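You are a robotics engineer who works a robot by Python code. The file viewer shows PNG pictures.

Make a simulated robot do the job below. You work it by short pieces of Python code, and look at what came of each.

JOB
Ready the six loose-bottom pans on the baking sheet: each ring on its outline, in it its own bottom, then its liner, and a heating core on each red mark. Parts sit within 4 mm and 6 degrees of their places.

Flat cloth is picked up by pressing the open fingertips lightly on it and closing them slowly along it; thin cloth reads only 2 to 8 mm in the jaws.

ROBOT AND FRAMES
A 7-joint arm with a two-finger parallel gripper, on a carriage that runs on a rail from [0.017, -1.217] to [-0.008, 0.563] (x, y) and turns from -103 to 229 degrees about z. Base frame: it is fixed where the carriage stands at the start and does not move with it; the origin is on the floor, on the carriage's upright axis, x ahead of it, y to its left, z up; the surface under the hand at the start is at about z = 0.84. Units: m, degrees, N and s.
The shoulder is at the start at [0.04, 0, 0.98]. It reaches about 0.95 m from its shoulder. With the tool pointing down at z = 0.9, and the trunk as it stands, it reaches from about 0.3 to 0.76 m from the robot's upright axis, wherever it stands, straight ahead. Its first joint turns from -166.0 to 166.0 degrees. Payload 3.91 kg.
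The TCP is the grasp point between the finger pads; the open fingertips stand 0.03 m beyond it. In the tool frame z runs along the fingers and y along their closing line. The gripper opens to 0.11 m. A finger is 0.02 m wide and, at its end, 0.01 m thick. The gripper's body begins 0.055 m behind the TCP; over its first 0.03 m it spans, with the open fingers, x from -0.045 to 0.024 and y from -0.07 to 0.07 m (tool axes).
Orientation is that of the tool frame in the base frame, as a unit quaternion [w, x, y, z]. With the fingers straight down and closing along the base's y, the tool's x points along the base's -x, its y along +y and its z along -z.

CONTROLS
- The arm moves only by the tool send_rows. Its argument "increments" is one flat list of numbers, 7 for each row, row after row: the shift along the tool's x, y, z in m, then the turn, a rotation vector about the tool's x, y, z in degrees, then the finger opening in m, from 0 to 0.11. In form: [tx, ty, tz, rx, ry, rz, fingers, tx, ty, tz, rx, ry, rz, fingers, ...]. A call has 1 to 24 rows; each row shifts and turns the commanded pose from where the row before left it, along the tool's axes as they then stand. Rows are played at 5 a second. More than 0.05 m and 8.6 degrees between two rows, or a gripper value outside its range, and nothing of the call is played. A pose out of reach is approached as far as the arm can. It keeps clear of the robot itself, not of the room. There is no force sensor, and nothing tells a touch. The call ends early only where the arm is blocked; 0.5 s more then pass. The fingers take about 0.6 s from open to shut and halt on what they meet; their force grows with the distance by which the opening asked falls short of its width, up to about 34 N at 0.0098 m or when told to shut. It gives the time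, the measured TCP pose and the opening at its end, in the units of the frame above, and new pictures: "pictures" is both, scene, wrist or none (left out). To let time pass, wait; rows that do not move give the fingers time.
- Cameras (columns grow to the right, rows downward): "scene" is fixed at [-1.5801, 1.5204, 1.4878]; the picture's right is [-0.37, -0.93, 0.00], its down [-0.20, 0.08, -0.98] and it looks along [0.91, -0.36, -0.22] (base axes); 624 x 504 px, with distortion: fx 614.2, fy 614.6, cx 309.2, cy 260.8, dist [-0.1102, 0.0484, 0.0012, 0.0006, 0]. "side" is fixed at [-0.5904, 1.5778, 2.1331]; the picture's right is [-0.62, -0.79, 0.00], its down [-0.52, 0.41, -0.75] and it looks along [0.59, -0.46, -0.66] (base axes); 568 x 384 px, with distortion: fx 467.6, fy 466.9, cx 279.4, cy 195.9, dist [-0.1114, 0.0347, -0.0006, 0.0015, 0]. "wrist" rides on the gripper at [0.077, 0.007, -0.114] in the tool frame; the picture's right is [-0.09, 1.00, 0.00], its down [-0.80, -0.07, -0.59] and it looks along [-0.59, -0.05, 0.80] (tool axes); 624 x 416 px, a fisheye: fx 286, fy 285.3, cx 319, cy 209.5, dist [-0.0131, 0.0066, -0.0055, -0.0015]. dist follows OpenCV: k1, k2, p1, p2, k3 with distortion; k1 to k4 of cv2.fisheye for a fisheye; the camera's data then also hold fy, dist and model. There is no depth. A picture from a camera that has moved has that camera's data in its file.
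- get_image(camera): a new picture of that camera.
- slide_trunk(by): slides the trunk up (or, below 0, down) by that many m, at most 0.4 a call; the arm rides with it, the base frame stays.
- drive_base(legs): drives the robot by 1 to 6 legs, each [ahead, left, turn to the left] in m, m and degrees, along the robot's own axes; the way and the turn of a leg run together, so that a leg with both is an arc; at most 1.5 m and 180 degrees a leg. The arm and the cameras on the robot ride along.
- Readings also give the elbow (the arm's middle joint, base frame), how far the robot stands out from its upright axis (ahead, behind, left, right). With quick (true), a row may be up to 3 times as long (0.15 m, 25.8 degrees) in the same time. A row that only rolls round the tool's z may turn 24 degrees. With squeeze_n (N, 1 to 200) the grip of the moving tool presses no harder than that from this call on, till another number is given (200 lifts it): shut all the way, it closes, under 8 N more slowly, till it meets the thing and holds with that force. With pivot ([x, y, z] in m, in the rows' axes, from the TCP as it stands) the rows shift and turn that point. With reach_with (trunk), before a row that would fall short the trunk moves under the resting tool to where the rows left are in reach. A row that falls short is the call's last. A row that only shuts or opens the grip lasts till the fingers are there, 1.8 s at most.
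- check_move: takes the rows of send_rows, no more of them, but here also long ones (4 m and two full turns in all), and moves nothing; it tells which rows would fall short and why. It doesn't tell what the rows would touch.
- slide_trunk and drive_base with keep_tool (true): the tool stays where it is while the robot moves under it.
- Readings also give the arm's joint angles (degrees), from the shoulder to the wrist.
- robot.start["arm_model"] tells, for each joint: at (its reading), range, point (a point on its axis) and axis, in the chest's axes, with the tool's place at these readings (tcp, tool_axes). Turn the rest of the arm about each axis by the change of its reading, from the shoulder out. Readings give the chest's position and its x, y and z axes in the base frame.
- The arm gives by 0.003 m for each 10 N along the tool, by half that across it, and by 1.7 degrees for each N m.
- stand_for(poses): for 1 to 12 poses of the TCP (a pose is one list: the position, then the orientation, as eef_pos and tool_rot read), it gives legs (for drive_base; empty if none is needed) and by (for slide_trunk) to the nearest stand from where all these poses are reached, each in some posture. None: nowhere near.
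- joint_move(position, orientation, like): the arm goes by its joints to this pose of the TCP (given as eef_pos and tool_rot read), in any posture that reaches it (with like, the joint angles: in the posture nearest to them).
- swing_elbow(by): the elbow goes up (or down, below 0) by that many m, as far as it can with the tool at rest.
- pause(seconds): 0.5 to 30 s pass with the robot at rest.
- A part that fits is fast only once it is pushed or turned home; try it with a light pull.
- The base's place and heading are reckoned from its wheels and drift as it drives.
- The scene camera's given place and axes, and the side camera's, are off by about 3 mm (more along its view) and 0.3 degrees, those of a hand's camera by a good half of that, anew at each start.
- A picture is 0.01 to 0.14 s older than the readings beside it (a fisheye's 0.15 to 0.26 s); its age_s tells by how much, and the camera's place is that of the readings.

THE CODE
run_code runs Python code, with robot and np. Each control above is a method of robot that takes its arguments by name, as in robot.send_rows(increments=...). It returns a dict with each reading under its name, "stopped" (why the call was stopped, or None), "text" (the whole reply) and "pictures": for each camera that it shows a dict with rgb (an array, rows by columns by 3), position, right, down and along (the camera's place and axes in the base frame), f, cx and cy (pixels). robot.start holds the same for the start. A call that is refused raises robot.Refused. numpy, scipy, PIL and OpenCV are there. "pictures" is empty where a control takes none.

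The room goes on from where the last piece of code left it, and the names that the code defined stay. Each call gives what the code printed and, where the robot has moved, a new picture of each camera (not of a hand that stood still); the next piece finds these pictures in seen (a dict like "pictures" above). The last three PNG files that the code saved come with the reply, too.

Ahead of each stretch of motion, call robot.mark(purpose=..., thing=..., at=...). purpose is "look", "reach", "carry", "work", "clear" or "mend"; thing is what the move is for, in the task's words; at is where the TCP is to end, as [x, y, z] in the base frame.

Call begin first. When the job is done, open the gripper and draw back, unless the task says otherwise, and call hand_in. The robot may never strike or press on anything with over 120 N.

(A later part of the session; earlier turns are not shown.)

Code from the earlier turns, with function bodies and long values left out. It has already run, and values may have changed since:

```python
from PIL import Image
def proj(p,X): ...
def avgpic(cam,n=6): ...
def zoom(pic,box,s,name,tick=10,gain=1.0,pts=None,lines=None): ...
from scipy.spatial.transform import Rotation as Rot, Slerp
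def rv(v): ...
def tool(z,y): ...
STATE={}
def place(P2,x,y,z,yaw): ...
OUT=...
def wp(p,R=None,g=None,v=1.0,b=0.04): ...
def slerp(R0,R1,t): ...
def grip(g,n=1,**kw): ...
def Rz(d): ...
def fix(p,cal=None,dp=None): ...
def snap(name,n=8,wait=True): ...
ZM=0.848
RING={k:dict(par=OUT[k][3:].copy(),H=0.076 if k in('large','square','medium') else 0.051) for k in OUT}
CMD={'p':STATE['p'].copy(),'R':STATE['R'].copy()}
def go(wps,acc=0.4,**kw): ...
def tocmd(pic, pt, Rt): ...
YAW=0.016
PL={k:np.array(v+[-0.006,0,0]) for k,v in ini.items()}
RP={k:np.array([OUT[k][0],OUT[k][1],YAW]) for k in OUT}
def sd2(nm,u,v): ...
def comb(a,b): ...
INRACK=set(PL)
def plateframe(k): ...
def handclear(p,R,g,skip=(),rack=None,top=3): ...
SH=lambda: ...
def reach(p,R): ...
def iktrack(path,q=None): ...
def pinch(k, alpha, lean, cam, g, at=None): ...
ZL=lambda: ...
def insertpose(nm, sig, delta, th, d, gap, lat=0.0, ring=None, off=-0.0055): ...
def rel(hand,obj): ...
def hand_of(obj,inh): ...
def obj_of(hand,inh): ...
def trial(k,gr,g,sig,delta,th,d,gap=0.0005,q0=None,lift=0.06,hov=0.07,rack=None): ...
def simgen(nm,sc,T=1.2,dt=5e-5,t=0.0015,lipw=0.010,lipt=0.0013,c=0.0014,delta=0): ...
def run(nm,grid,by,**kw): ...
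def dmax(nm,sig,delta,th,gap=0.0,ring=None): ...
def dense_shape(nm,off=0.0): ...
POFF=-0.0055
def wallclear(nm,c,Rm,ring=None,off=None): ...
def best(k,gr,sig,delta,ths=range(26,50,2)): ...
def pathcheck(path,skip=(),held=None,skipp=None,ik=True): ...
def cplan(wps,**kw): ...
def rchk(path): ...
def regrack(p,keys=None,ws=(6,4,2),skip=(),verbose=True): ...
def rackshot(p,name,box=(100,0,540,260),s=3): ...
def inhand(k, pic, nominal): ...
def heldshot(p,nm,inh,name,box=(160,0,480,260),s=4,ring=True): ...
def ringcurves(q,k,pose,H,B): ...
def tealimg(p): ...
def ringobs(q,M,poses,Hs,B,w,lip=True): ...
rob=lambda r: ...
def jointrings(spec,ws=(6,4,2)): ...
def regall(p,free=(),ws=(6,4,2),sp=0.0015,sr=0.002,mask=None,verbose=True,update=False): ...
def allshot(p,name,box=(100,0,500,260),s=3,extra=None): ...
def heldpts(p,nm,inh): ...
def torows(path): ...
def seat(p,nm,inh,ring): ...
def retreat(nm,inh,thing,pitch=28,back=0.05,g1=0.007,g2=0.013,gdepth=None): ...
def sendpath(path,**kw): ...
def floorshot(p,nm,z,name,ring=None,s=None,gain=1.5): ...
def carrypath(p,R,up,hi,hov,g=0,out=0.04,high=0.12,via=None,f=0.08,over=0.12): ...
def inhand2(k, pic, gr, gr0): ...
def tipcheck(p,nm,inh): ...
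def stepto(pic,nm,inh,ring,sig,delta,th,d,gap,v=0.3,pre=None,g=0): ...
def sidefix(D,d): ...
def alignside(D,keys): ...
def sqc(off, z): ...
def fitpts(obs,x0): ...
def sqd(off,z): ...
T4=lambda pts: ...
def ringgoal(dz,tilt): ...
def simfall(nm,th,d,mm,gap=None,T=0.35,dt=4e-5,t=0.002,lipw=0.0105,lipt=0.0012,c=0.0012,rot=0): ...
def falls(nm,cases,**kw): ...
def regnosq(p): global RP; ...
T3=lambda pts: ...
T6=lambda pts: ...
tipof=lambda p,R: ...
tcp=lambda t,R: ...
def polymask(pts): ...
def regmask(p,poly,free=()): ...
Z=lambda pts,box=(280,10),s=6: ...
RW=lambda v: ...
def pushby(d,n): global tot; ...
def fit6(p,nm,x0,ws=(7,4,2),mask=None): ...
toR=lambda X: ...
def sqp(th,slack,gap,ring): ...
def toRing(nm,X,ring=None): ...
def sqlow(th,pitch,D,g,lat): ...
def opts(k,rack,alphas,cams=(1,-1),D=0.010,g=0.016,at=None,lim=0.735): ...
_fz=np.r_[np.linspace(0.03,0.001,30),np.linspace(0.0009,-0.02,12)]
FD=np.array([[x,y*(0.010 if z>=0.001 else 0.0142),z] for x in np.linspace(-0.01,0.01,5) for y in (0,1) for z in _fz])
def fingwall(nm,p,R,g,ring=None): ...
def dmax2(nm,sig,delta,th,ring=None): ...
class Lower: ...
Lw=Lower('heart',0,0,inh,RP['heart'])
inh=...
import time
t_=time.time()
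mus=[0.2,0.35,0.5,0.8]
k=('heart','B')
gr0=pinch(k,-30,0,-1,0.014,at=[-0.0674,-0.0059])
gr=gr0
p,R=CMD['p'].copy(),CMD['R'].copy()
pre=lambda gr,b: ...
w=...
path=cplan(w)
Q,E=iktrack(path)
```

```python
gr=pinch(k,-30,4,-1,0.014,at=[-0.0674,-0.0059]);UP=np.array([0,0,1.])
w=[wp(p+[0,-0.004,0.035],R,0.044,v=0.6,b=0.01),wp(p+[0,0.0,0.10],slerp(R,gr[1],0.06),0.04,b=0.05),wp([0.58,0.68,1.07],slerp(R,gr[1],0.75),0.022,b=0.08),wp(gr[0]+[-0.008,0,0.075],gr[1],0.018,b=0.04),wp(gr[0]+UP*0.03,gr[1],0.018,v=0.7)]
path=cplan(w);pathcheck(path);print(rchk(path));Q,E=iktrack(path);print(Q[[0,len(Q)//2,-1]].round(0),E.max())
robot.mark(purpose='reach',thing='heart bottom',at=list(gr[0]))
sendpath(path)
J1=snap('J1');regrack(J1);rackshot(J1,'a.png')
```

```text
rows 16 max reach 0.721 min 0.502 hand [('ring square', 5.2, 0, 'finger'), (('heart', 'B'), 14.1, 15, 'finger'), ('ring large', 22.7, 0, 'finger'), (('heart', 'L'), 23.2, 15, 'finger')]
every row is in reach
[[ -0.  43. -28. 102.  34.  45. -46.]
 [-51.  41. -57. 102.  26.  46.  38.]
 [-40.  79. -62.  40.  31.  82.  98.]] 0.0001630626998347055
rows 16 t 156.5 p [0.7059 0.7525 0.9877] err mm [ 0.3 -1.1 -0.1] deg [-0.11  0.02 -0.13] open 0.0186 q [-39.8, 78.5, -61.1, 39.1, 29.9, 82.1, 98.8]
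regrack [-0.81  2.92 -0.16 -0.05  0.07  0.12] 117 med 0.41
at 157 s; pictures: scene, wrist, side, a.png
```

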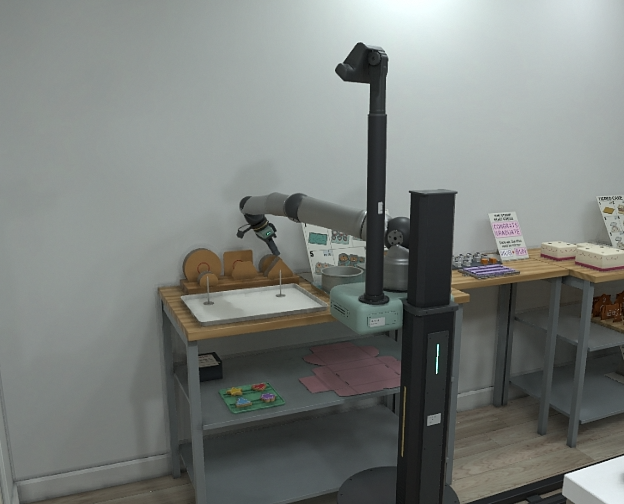

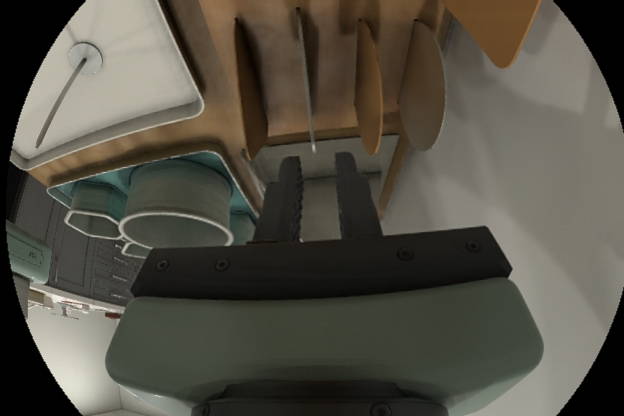

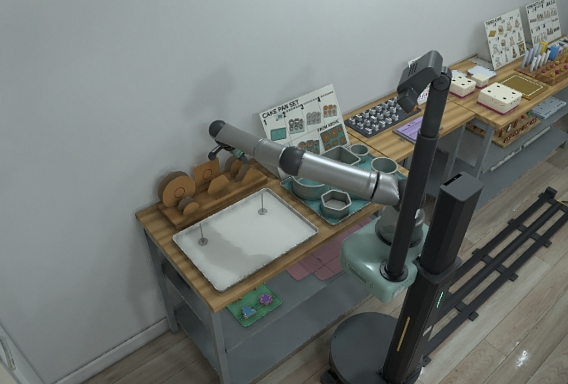

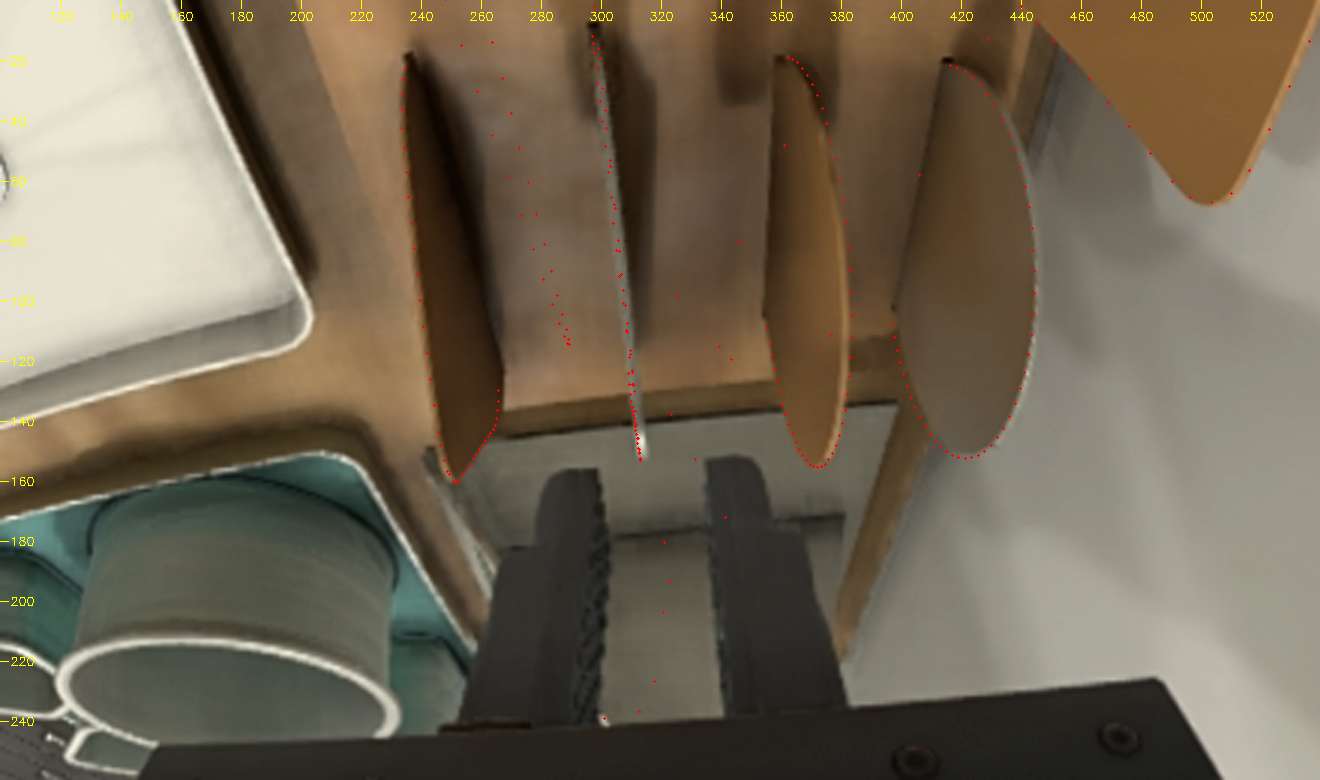

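```python
pc,Rc=tocmd(J1,*gr);go([wp(pc,Rc,0.014,v=0.5)]);grip(0.0)
J2=snap('J2',wait=False);regrack(J2,skip=(k,));inh=inhand2(k,J2,gr,gr0);rackshot(J2,'a.png');print(inh[0])
```

```text
rows 2 t 157.9 p [0.7033 0.7513 0.9582] err mm [-0.4  0.5 -1.4] deg [ 0.05  0.21 -0.08] open 0.0142 q [-40.7, 79.9, -60.1, 41.9, 30.1, 78.8, 99.1]
grip 0.0 -> 0.001 t 158.5 p [0.7029 0.7513 0.9582] None
regrack [ 0.21  2.15 -0.39  0.04  0.07 -0.06] 118 med 0.31
grip offset mm [-0.  1.  0.] spin -0.15
[0.0276 0.     0.0779]
at 159 s; pictures: scene, wrist, side, a.png
```

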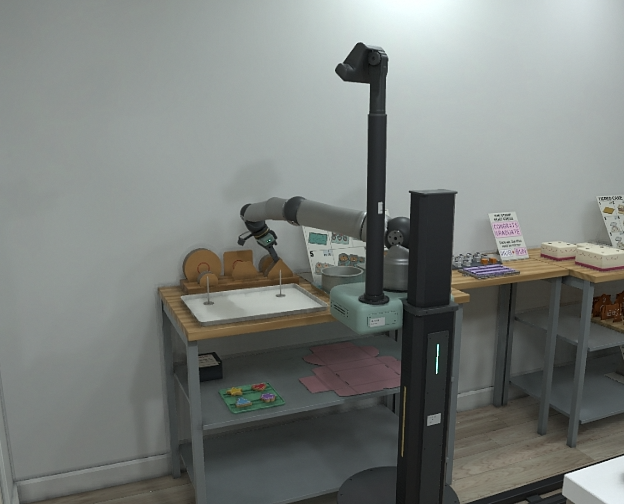

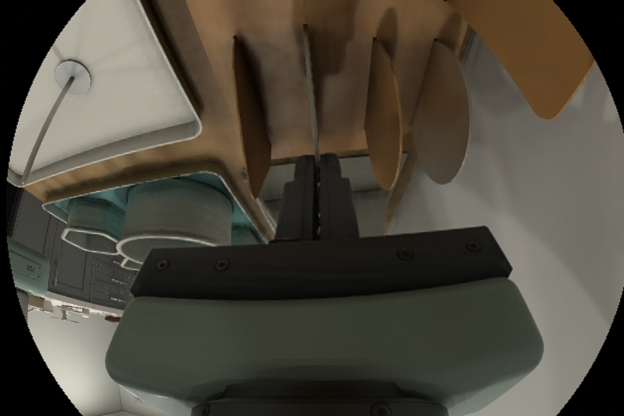

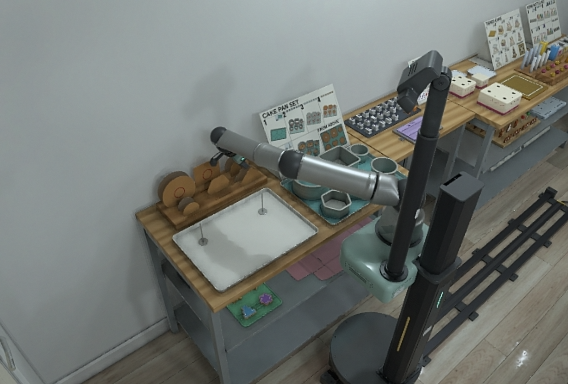

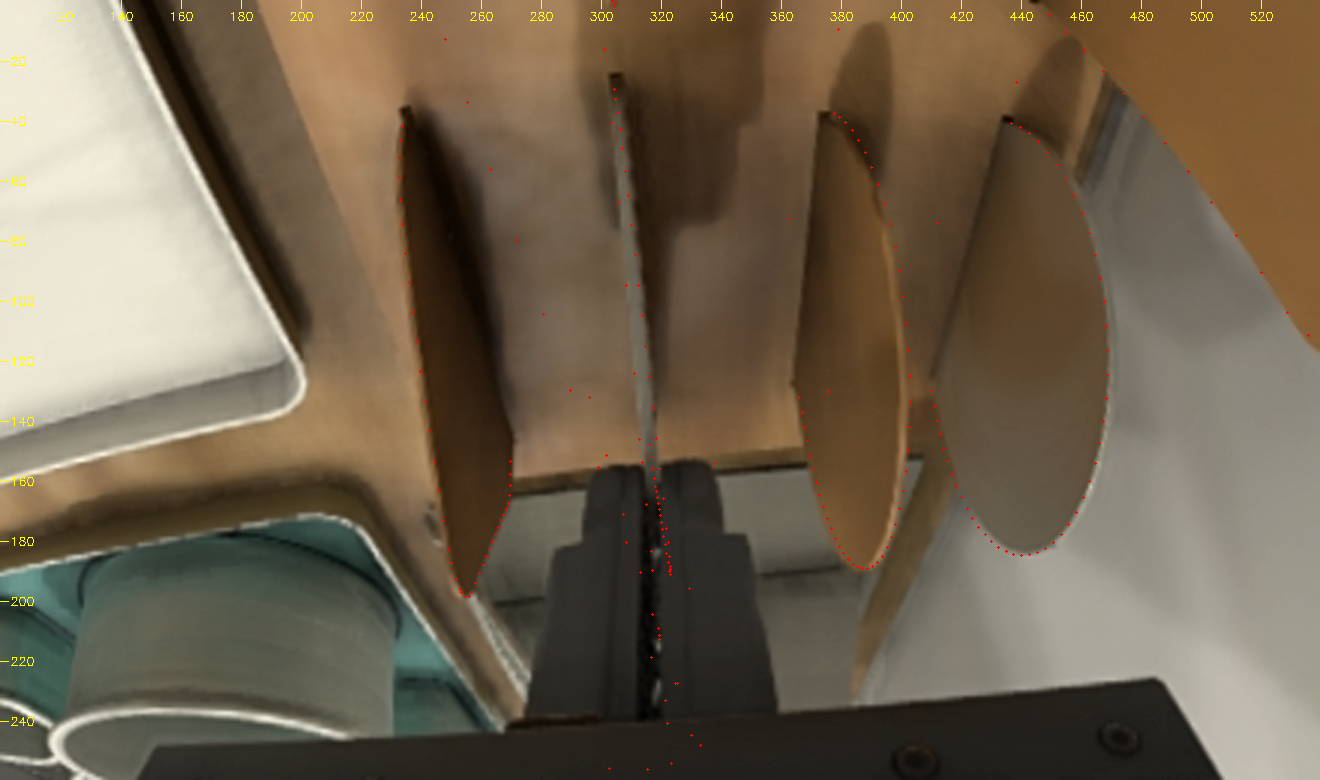

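```python
print([j['range'] for j in robot.start['arm_model']['joints']] if 'joints' in robot.start['arm_model'] else robot.start['arm_model'])
INRACK.discard(k)
def carry2(p,R,up,hi,hov,mids,g=0,out=0.035,high=0.115,over=0.10,back=(0,0,0)):
    # mids: list of (position, orientation)
    w=[wp(p+up*out,R,g,v=0.5,b=0.005),wp(p+up*high+np.array(back),slerp(R,mids[0][1],0.1),g,b=0.05)]+[wp(a,b,g,b=0.08) for a,b in mids]
    return w+[wp(hi[0]+[0,0,max(over,hov+0.03)],hi[1],g,b=0.04),wp(hi[0]+[0,0,hov],hi[1],g,v=0.7)]
def twist(R0,R1,f,way):
    # turn about the vertical (the given way) and tilt, together
    best_=min(np.arange(0,360,2)*way,key=lambda a:Rot.from_matrix(R1.T@Rz(a)@R0).magnitude());T=(Rz(best_)@R0).T@R1
    return Rz(best_*f)@R0@slerp(np.eye(3),T,f),best_
print(Rz(90).round(2))
Lw=Lower('heart',0,0,inh,RP['heart']);hi=hand_of(Lw.ob(37.5,0,-0.003),inh);p,R=CMD['p'].copy(),CMD['R'].copy();up=-plateframe(k)[1][:,0]
for way in(1,-1):
    mids=[(np.array([0.56,0.66,1.11]),twist(R,hi[1],0.33,way)[0]),(np.array([0.42,0.50,1.08]),twist(R,hi[1],0.7,way)[0])]
    w=carry2(p,R,up,hi,0.06,mids,back=(-0.01,0,0));path=cplan(w);print(way,twist(R,hi[1],1,way)[1]);pathcheck(path,held=('heart',inh),skipp=('rack',));Q,E=iktrack(path);print(Q[::4].round(0),Q[-1].round(0),E.max())
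```

```text
{'at': [-54.53, -4.69, -8.96, 99.55, -0.72, 85.05, 45.61], 'range': [[-164.0, 164.0], [-84.0, 118.0], [-147.0, 147.0], [2.0, 147.0], [-164.0, 164.0], [-115.0, 115.0], [-172.0, 172.0]], 'point': [[0.04, 0.0, -0.16], [0.04, 0.0, 0.0], [0.0346, -0.0076, 0.1136], [0.0484, 0.0016, 0.3818], [0.1312, 0.0857, 0.4096], [0.3017, 0.2601, 0.3886], [0.3017, 0.2601, 0.3186]], 'axis': [[0.0, 0.0, -1.0], [-0.8144, 0.5803, 0.0], [-0.0474, -0.0666, 0.9967], [-0.7143, 0.6997, 0.0127], [0.6964, 0.7125, -0.0858], [-0.7152, 0.699, 0.0003], [0.0001, 0.0005, -1.0]], 'slides': [False, False, False, False, False, False, False], 'tcp': [0.3017, 0.2602, 0.1836], 'tool_axes': [[-1.0, -0.0008, -0.0001], [-0.0008, 1.0, 0.0005], [0.0001, 0.0005, -1.0]]}
[[ 0. -1.  0.]
 [ 1.  0.  0.]
 [ 0.  0.  1.]]
1 178
rows 27 max reach 0.718 min 0.235 hand [(('heart', 'L'), 26.7, 0, 'finger'), (('medium', 'L'), 31.9, 0, 'finger'), ('chest', 48.1, 25, 'body'), ('ring heart', 54.6, 26, 'finger')] plate [('ring heart', 12.3, 26), ('card', 22.7, 5), (('heart', 'L'), 22.9, 3), ('table', 23.7, 0)]
[[-41.  78. -60.  42.  30.  80.  99.]
 [-51.  63. -63.  64.  22.  72.  74.]
 [-64.  46. -63.  96.  11.  47.  43.]
 [-74.  30. -69. 124.  -6.  19.  21.]
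 [-80.  19. -85. 145. -29. -12.  -1.]
 [-37.  17. -75. 147. -63. -52. -26.]
 [ 10.  41. -57. 144. -93. -92. -59.]] [ 18.  48. -49. 141. -92. -92. -68.] 0.08124883388566138
-1 -182
rows 28 max reach 0.728 min 0.317 hand [(('heart', 'L'), 26.7, 0, 'finger'), (('medium', 'L'), 31.9, 0, 'finger'), ('chest', 48.3, 27, 'body'), ('ring heart', 54.6, 27, 'finger')] plate [('ring heart', 12.3, 27), ('table', 23.2, 0), (('heart', 'L'), 25.1, 3), (('hex', 'L'), 30.6, 0)]
[[-41.  78. -60.  42.  30.  80.  99.]
 [-37.  70. -61.  39.  29.  99. 107.]
 [-37.  62. -58.  57.  32. 108. 122.]
 [-34.  51. -57.  82.  39. 104. 133.]
 [-25.  42. -58. 103.  49.  98. 138.]
 [-13.  38. -60. 122.  61.  92. 135.]
 [  6.  39. -57. 138.  78.  90. 123.]] [ 20.  47. -47. 141.  87.  91. 112.] 8.229805055165584e-05
at 159 s; pictures: none, as the robot has not moved
```

```python
path=cplan(carry2(p,R,up,hi,0.056,mids,back=(-0.01,0,0)))
txt=rchk(path);print(txt)
if txt.startswith('every'):
    robot.mark(purpose='carry',thing='heart bottom',at=list(hi[0]))
    sendpath(path)
    J3=snap('J3');o=regall(J3,free=['heart']);seat(J3,'heart',inh,o['heart']);allshot(J3,'a.png',box=(100,0,540,260),extra=heldpts(J3,'heart',inh))
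```

```text
every row is in reach
rows 28 t 165.0 p [0.3112 0.3905 0.9674] err mm [-1.5  0.4 -0.4] deg [-0.08  0.06 -0.03] open 0.0007 q [14.7, 52.4, -53.4, 141.0, 89.6, 97.5, 111.7]
cam [-0.68 -3.26 -1.17  0.05 -0.04  0.11] outline pts 33 med 0.32
   [('large', -0.3, -0.1, -0.0), ('square', -1.1, 1.1, -0.9), ('hex', -0.7, -3.5, -0.3), ('heart', -2.0, -1.1, 0.0)]
tilt 37.6 d 0.0 lat -2.6 gap 54.5 wall,low (None, 7.4)
at 165 s; pictures: scene, wrist, side, a.png
```

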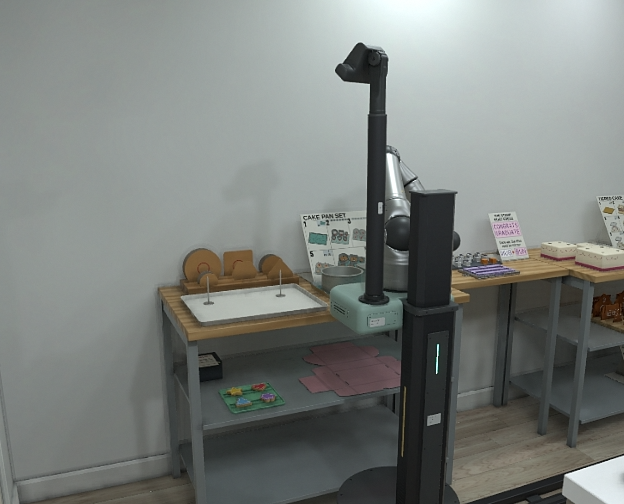

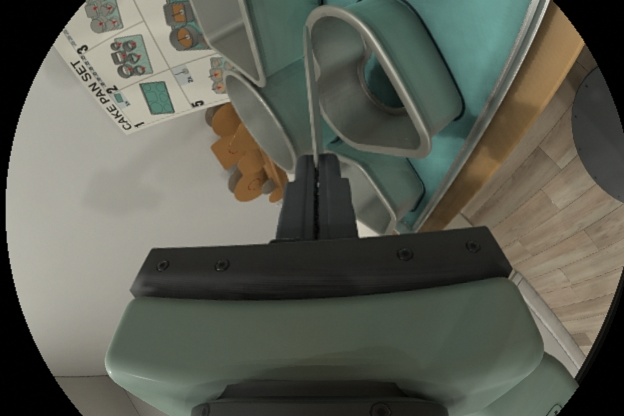

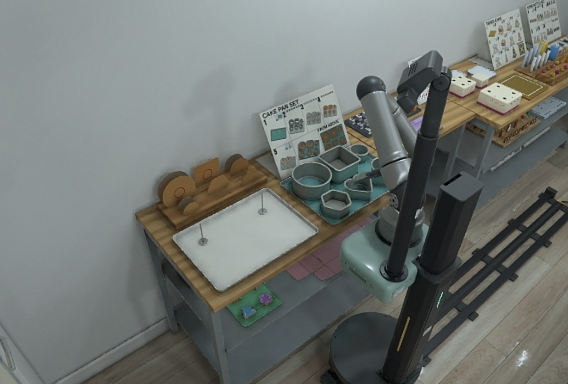

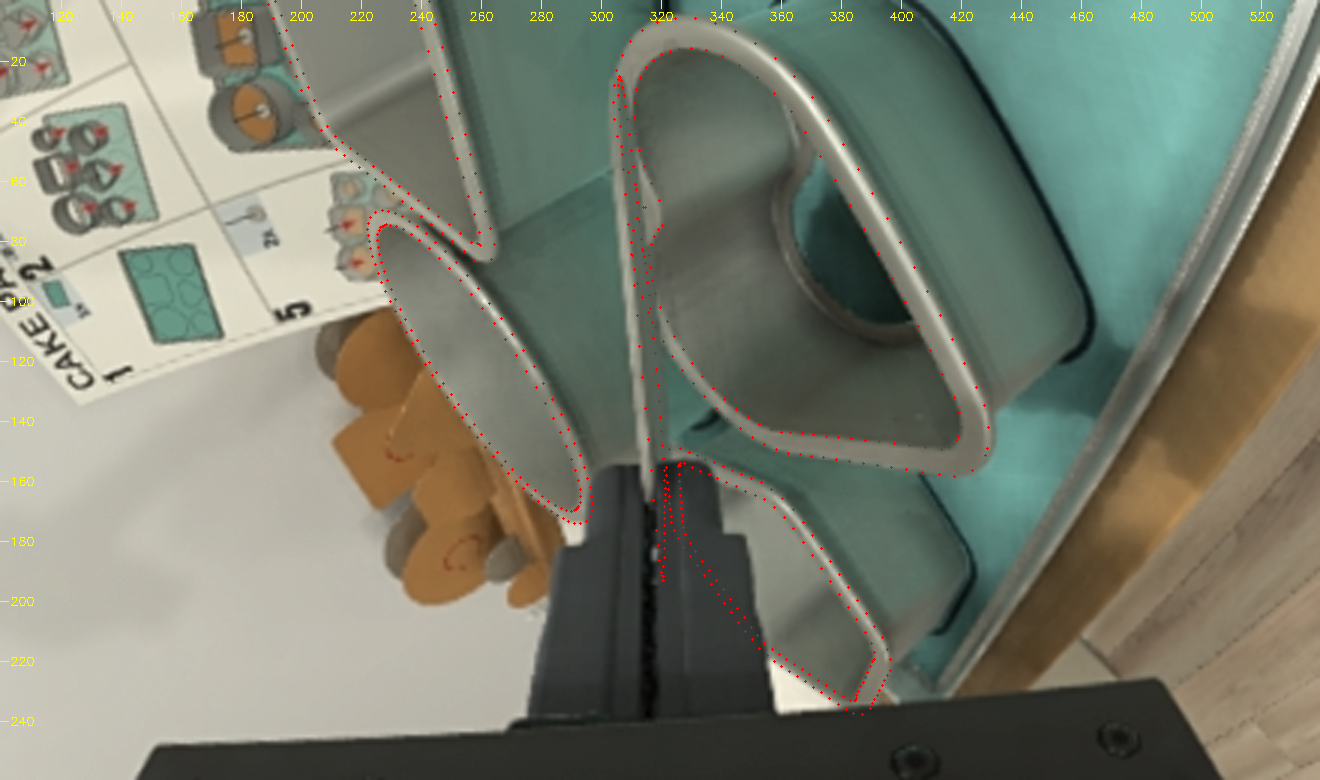

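```python
print(tipcheck(J3,'heart',inh))
a=zoom(J3,(290,10,340,60),12,None,tick=5,gain=1.4);b=zoom(J3,(290,10,340,60),12,None,tick=5,gain=1.4,pts=proj(fix(J3),heldpts(J3,'heart',inh)));Image.fromarray(np.hstack([a,b])).save('a.png')
```

```text
[305.8862  25.0623]
at 165 s; pictures: a.png
```

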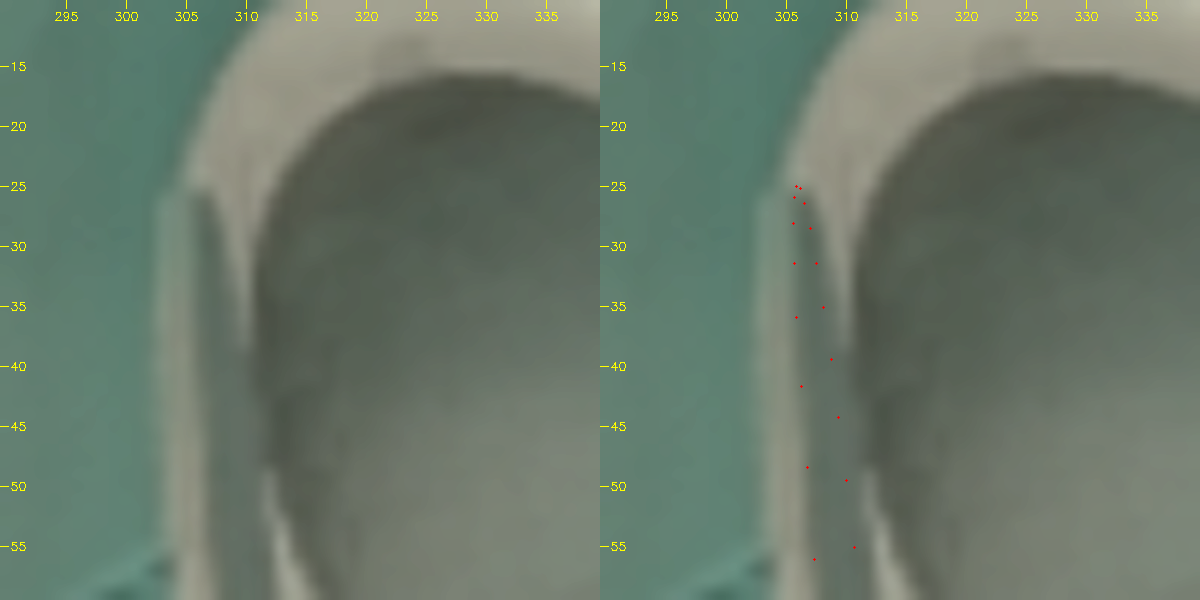

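```python
def descend(pic,nm,sig,delta,th,inh,ring,ring1,gap1=0.002,dmid=0.001,extra=0.0):
    H=RING[nm]['H'];L0=Lower(nm,sig,delta,inh,ring);L1=Lower(nm,sig,delta,inh,ring1);T=lambda ob:tocmd(pic,*hand_of(ob,inh))
    ins=lambda d,g:insertpose(nm,sig,delta,th,d,g,ring=ring);wide=L0.len/2*np.sin(np.radians(th))
    return [wp(*T(ins(dmid,H-0.003)),0.0,v=0.25,b=0.003),wp(*T(ins(dmid,max(H-wide-0.004,gap1+0.012))),0.0,v=0.2,b=0.003),wp(*T(L0.ob(th,gap1+0.003)),0.0,v=0.25,b=0.002),wp(*T(L1.ob(th,gap1,extra)),0.0,v=0.06)]
RP['heart']=o['heart'].copy();r1=np.array(OUT['heart'][:3])
w=descend(J3,'heart',0,0,37.5,inh,RP['heart'],r1,gap1=0.0015);path=cplan(w);print(len(path));sendpath(path)
J4=snap('J4');o=regall(J4,free=['heart']);seat(J4,'heart',inh,o['heart']);q=fix(J4);print(fingwall('heart',q['t'],q['R'],0.002,o['heart']),tipcheck(J4,'heart',inh));allshot(J4,'a.png',box=(200,0,480,220),s=4,extra=heldpts(J4,'heart',inh));
```

```text
8
rows 7 t 167.1 p [0.3203 0.3943 0.9133] err mm [ 1.6  0.  -1.3] deg [ 0.32  0.12 -0.19] open 0.0007 q [20.3, 58.7, -43.2, 138.4, 95.8, 94.7, 107.1]
cam [-0.19 -2.61 -0.15  0.05 -0.12 -0.01] outline pts 29 med 0.3
   [('large', 0.5, 0.0, 0.0), ('square', -1.1, 1.2, -1.0), ('heart', 0.9, -1.1, 0.8)]
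tilt 37.4 d 5.3 lat 0.8 gap 0.3 wall,low (-0.91, 2.7)
3.2 [305.8862  25.0623]
at 168 s; pictures: scene, wrist, side, a.png
```

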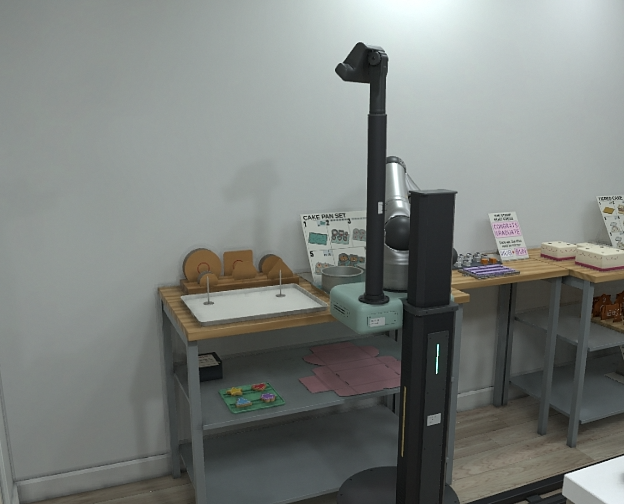

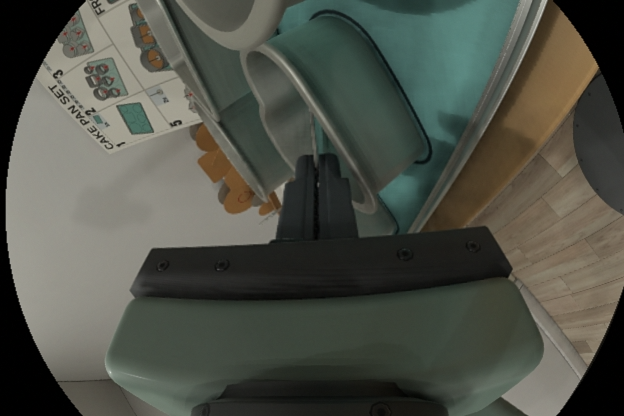

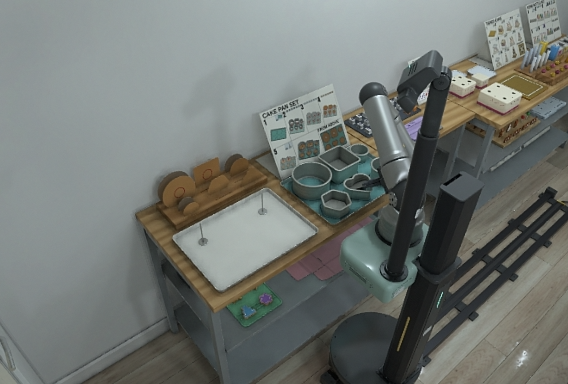

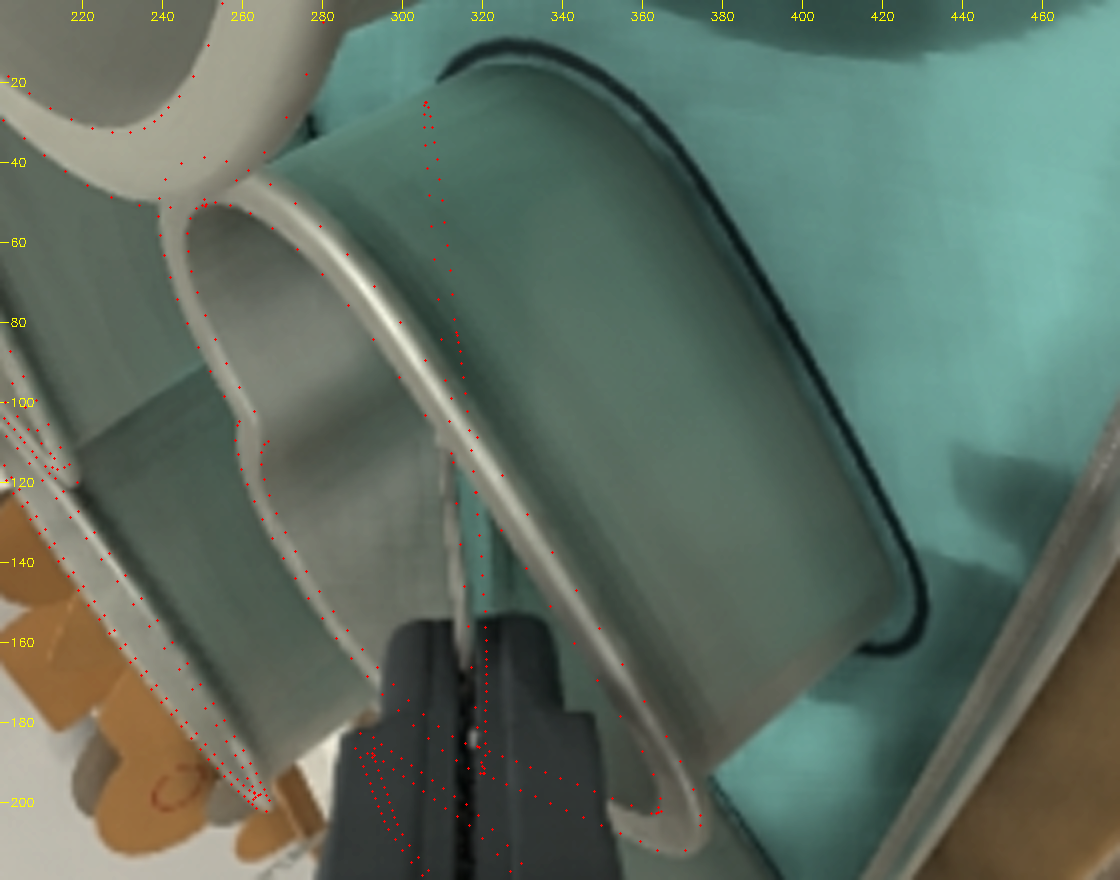

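```python
def lowerpath(pic,Lw,rows):
    path=[dict(p=CMD['p'].copy(),R=CMD['R'].copy(),g=0.0)];q=fix(pic);h0=Lw.pose(rows[0][0],rows[0][0],Lw.D0,0,1)
    e=(q['t']+0.02*q['R'][:,2])-(h0[0]+0.02*h0[1][:,2]);print('start offset mm',(e*1e3).round(1))
    for i,r in enumerate(rows):
        h=Lw.pose(*r);pc,Rc=tocmd(pic,h[0]+e*max(0,1-(i+1)/4),h[1]);path.append(dict(p=pc,R=Rc,g=r[3]))
    return path
RP['heart']=o['heart'].copy();Lw=Lower('heart',0,0,inh,RP['heart']);rows=Lw.rows(37.4,34.8,0.009,g1=0.028,pitch1=97);Lw.show(rows)
path=lowerpath(J4,Lw,rows);txt=rchk(path);print(txt)
if txt.startswith('every'):
    robot.mark(purpose='carry',thing='heart bottom: let its tip down in the ring',at=list(path[-1]['p']));sendpath(path)
    J5=snap('J5');o=regall(J5,free=['heart']);q=fix(J5);print(fingwall('heart',q['t'],q['R'],J5['open'],o['heart']))
    def platept(nm,ob,t=0.001): P2=dense_shape(nm,POFF)[::12];return ob[0]+np.c_[P2,np.full(len(P2),t)]@ob[1].T
    L1=Lower('heart',0,0,inh,o['heart']);print('offset',((q['t']-L1.pose(*rows[-1])[0])*1e3).round(1));allshot(J5,'a.png',box=(160,0,480,240),s=4,extra=platept('heart',L1.ob(34.8)));
```

```text
[37.4 40.2 11.9  4.   0.9] wall 2.6 upper finger over plate 1.1 reach 0.333 [(25.1, 'ring medium', 'body')]
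[37.2 45.3 11.9 10.   0.9] wall 2.9 upper finger over plate 5.4 reach 0.323 [(33.6, 'ring medium', 'body')]
[37.1 51.4 11.7 16.   0.7] wall 3.1 upper finger over plate 9.4 reach 0.315 [(39.4, 'sheet', 'finger')]
[36.8 57.5 11.6 22.   0.6] wall 3.3 upper finger over plate 13.1 reach 0.311 [(38.2, 'sheet', 'finger')]
[36.6 63.6 11.3 28.   0.5] wall 3.3 upper finger over plate 16.4 reach 0.311 [(36.7, 'sheet', 'finger')]
[36.3 69.7 11.1 28.   0.4] wall 3.2 upper finger over plate 14.0 reach 0.314 [(35.1, 'sheet', 'finger')]
[36.  75.7 10.7 28.   0.3] wall 3.0 upper finger over plate 11.7 reach 0.321 [(34.1, 'sheet', 'finger')]
[35.7 81.8 10.3 28.   0.2] wall 2.7 upper finger over plate 9.3 reach 0.330 [(33.5, 'sheet', 'finger')]
[35.3 87.9  9.8 28.   0.1] wall 2.2 upper finger over plate 7.0 reach 0.342 [(33.4, 'sheet', 'finger')]
[35.  94.   9.3 28.   0. ] wall 1.5 upper finger over plate 4.5 reach 0.360 [(33.2, 'sheet', 'finger')]
[34.8 97.   9.  28.   0. ] wall 1.1 upper finger over plate 3.1 reach 0.370 [(33.3, 'sheet', 'finger')]
start offset mm [0.5 1.4 0.2]
every row is in reach
rows 11 t 170.8 p [0.3405 0.4086 0.9218] err mm [-1.5  0.3  0.5] deg [ 0.17 -2.68  0.12] open 0.0276 q [-37.8, 97.7, -91.5, 133.8, 90.1, 95.9, 172.6]
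cam [ 0.98 -1.21  0.3  -0.07  0.05 -0.01] outline pts 66 med 0.25
   [('large', 0.5, -0.2, -0.0), ('square', -0.6, 0.5, -1.1), ('heart', 2.6, -0.6, 4.9)]
2.5
offset [-1.8  3.6  3.6]
at 171 s; pictures: scene, wrist, side, a.png
```

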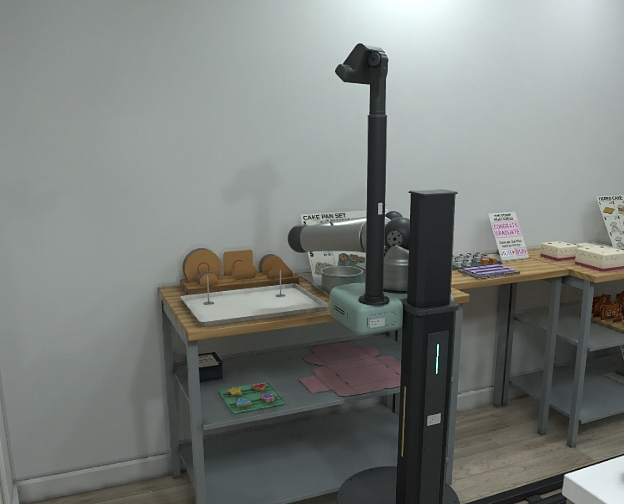

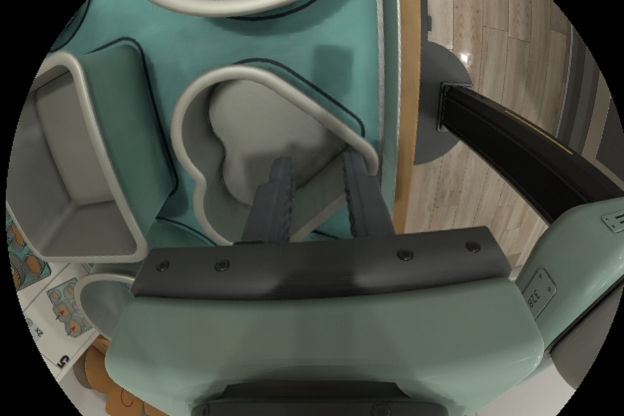

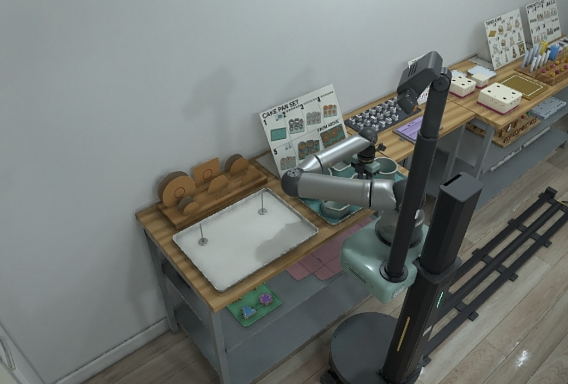

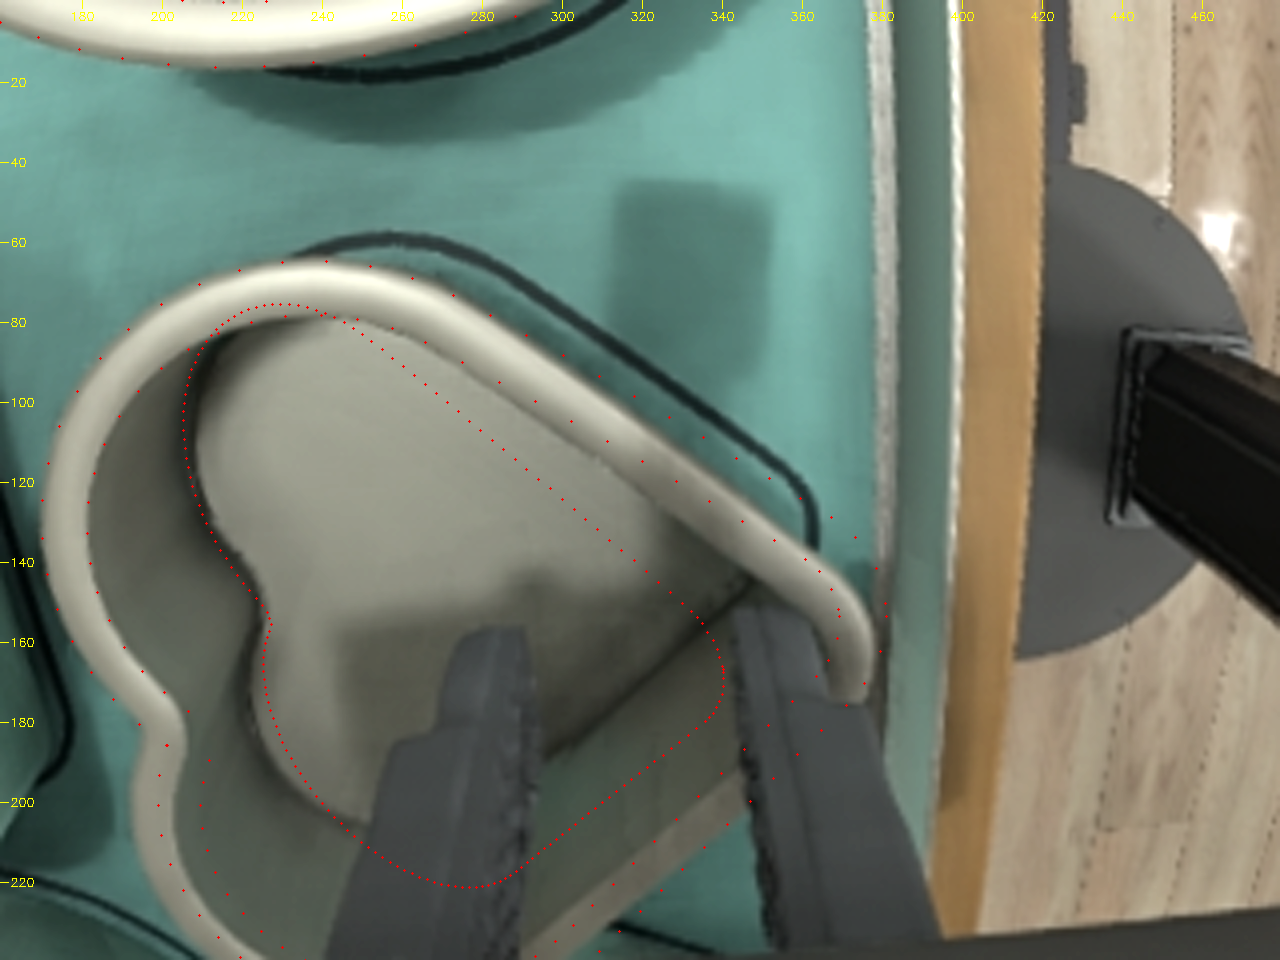

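```python
print({k_:v for k_,v in STATE['r'].items() if k_ not in('pictures','text')})
zoom(J5,(100,0,540,260),3,'a.png',tick=20,gain=1.4)
D5=avgpic('side',8);zoom(D5,(170,110,420,290),5,'b.png',tick=20,gain=1.3);
```

```text
{'stopped': None, 'time': 171.3, 'eef_pos': [0.3403, 0.4084, 0.9222], 'tool_rot': [0.027, 0.719, -0.694, -0.027], 'opening': 0.0276, 'joint angles': [-37.7, 97.5, -91.6, 133.8, 89.9, 95.9, 172.4], 'elbow': [0.353, 0.7682, 1.0894], 'trunk travel left (down, up)': [-0.585, 0.005], 'robot x, y, heading': [-0.008, 0.5616, 0.4], 'stands out': [0.441, 0.209, 0.28, 1.991], 'chest position': [-0.0078, 0.5637, 1.1372], 'chest axes': [[1.0, 0.0096, 0.0], [-0.0096, 1.0, 0.0], [0.0, 0.0, 1.0]]}
at 171 s; pictures: a.png, b.png
```

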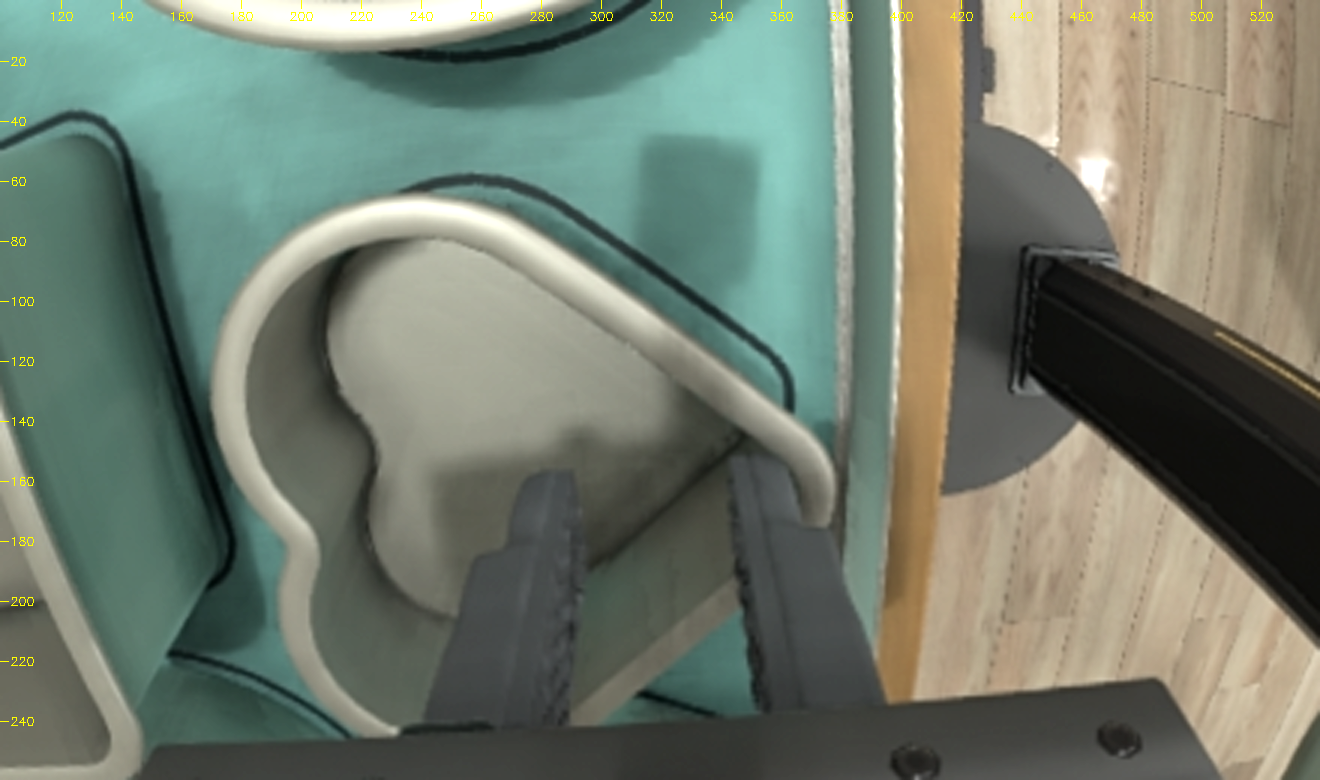

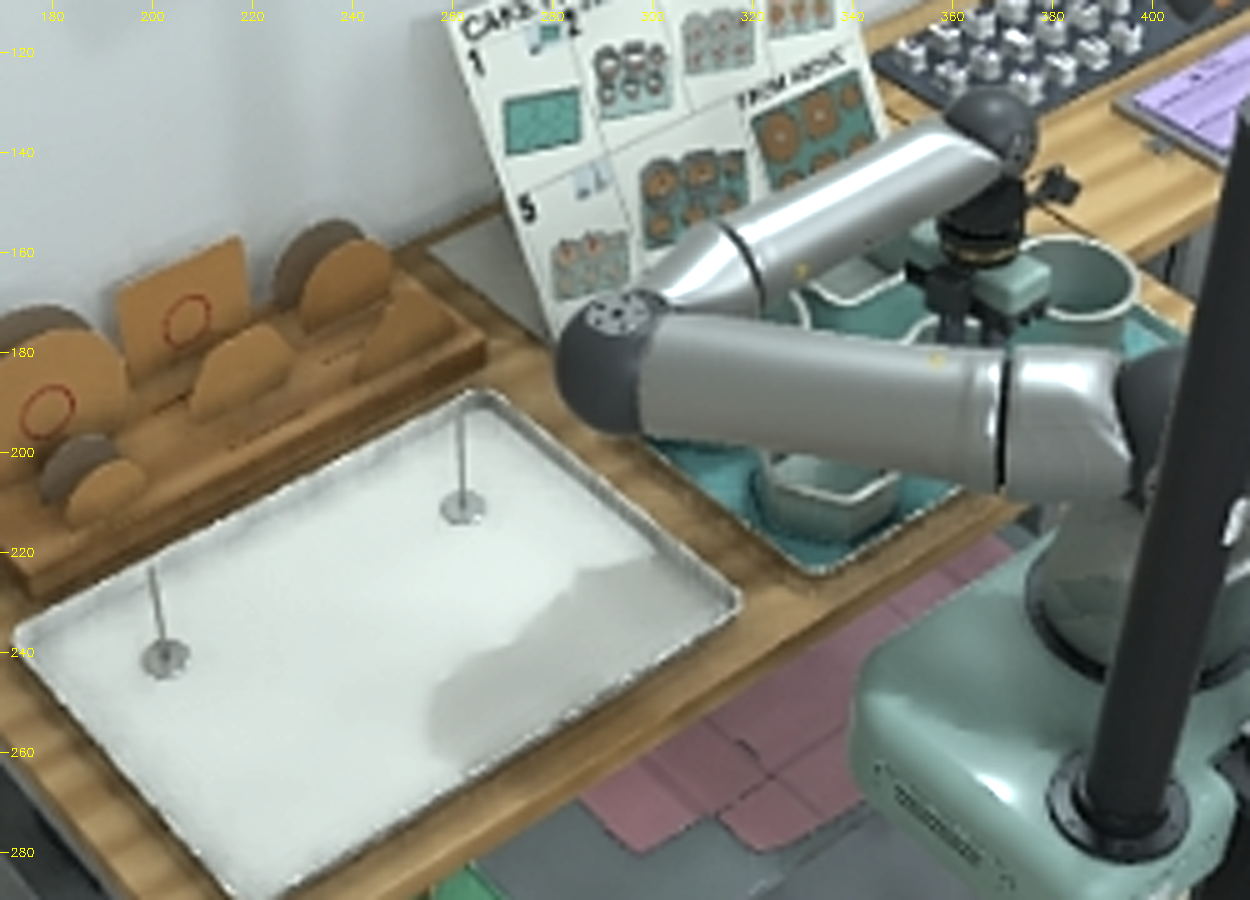

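```python
q=fix(J5);Z=lambda pts,box=(100,0),s=3:[(box[0]+(a+0.5)/s-0.5,box[1]+(b+0.5)/s-0.5) for a,b in pts]
def hd(nm,off,z): P2=dense_shape(nm,off);return np.c_[P2,np.full(len(P2),z)]
Hh=RING['heart']['H']
outer=Z([(420,196),(300,240),(212,390),(240,490),(278,600),(320,700),(560,251),(700,350),(800,423),(835,490),(650,678)])
inner=Z([(420,239),(320,272),(246,390),(270,470),(310,600),(350,690),(560,291),(700,394),(650,642)])
x,f=fitpts([(q,hd('heart',0.0027,Hh),outer),(q,hd('heart',-0.0043,Hh),inner)],np.r_[RP['heart'][:2]+[0.002,0.002],ZM,0,0,YAW]);print(x[:3],np.degrees(x[3:]),f.round(1))
RP['heart']=np.r_[x[:2],x[5]];o=regall(J5,free=['heart'],ws=(3,2,2));RP['heart']=o['heart'].copy();q=fix(J5)
print(fingwall('heart',q['t'],q['R'],J5['open'],o['heart']),toRing('heart',q['t']+q['R']@[0,0.0138+0.005,0.03]).round(4))
P2=dense_shape('heart',POFF)[::12]
allshot(J5,'a.png',box=(160,0,480,240),s=4,extra=place(P2,*o['heart'][:2],ZM+0.0033,o['heart'][2]));
```

```text
[0.3827 0.4057 0.8409] [-2.0832 -1.5274 -0.8961] [0.9 1.5 0.3 0.  0.5 0.6 1.5 0.7 0.5 0.6 0.  0.  1.  0.7 1.4 0.5 0.6 1.  0.  0.2]
cam [ 0.97 -1.23  0.03 -0.06 -0.01 -0.  ] outline pts 70 med 0.24
   [('large', 0.4, -0.2, -0.0), ('square', -0.8, 0.5, -1.1), ('heart', 4.9, -0.5, -1.0)]
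2.1 [-0.0613 -0.0009  0.0528]
at 171 s; pictures: a.png
```

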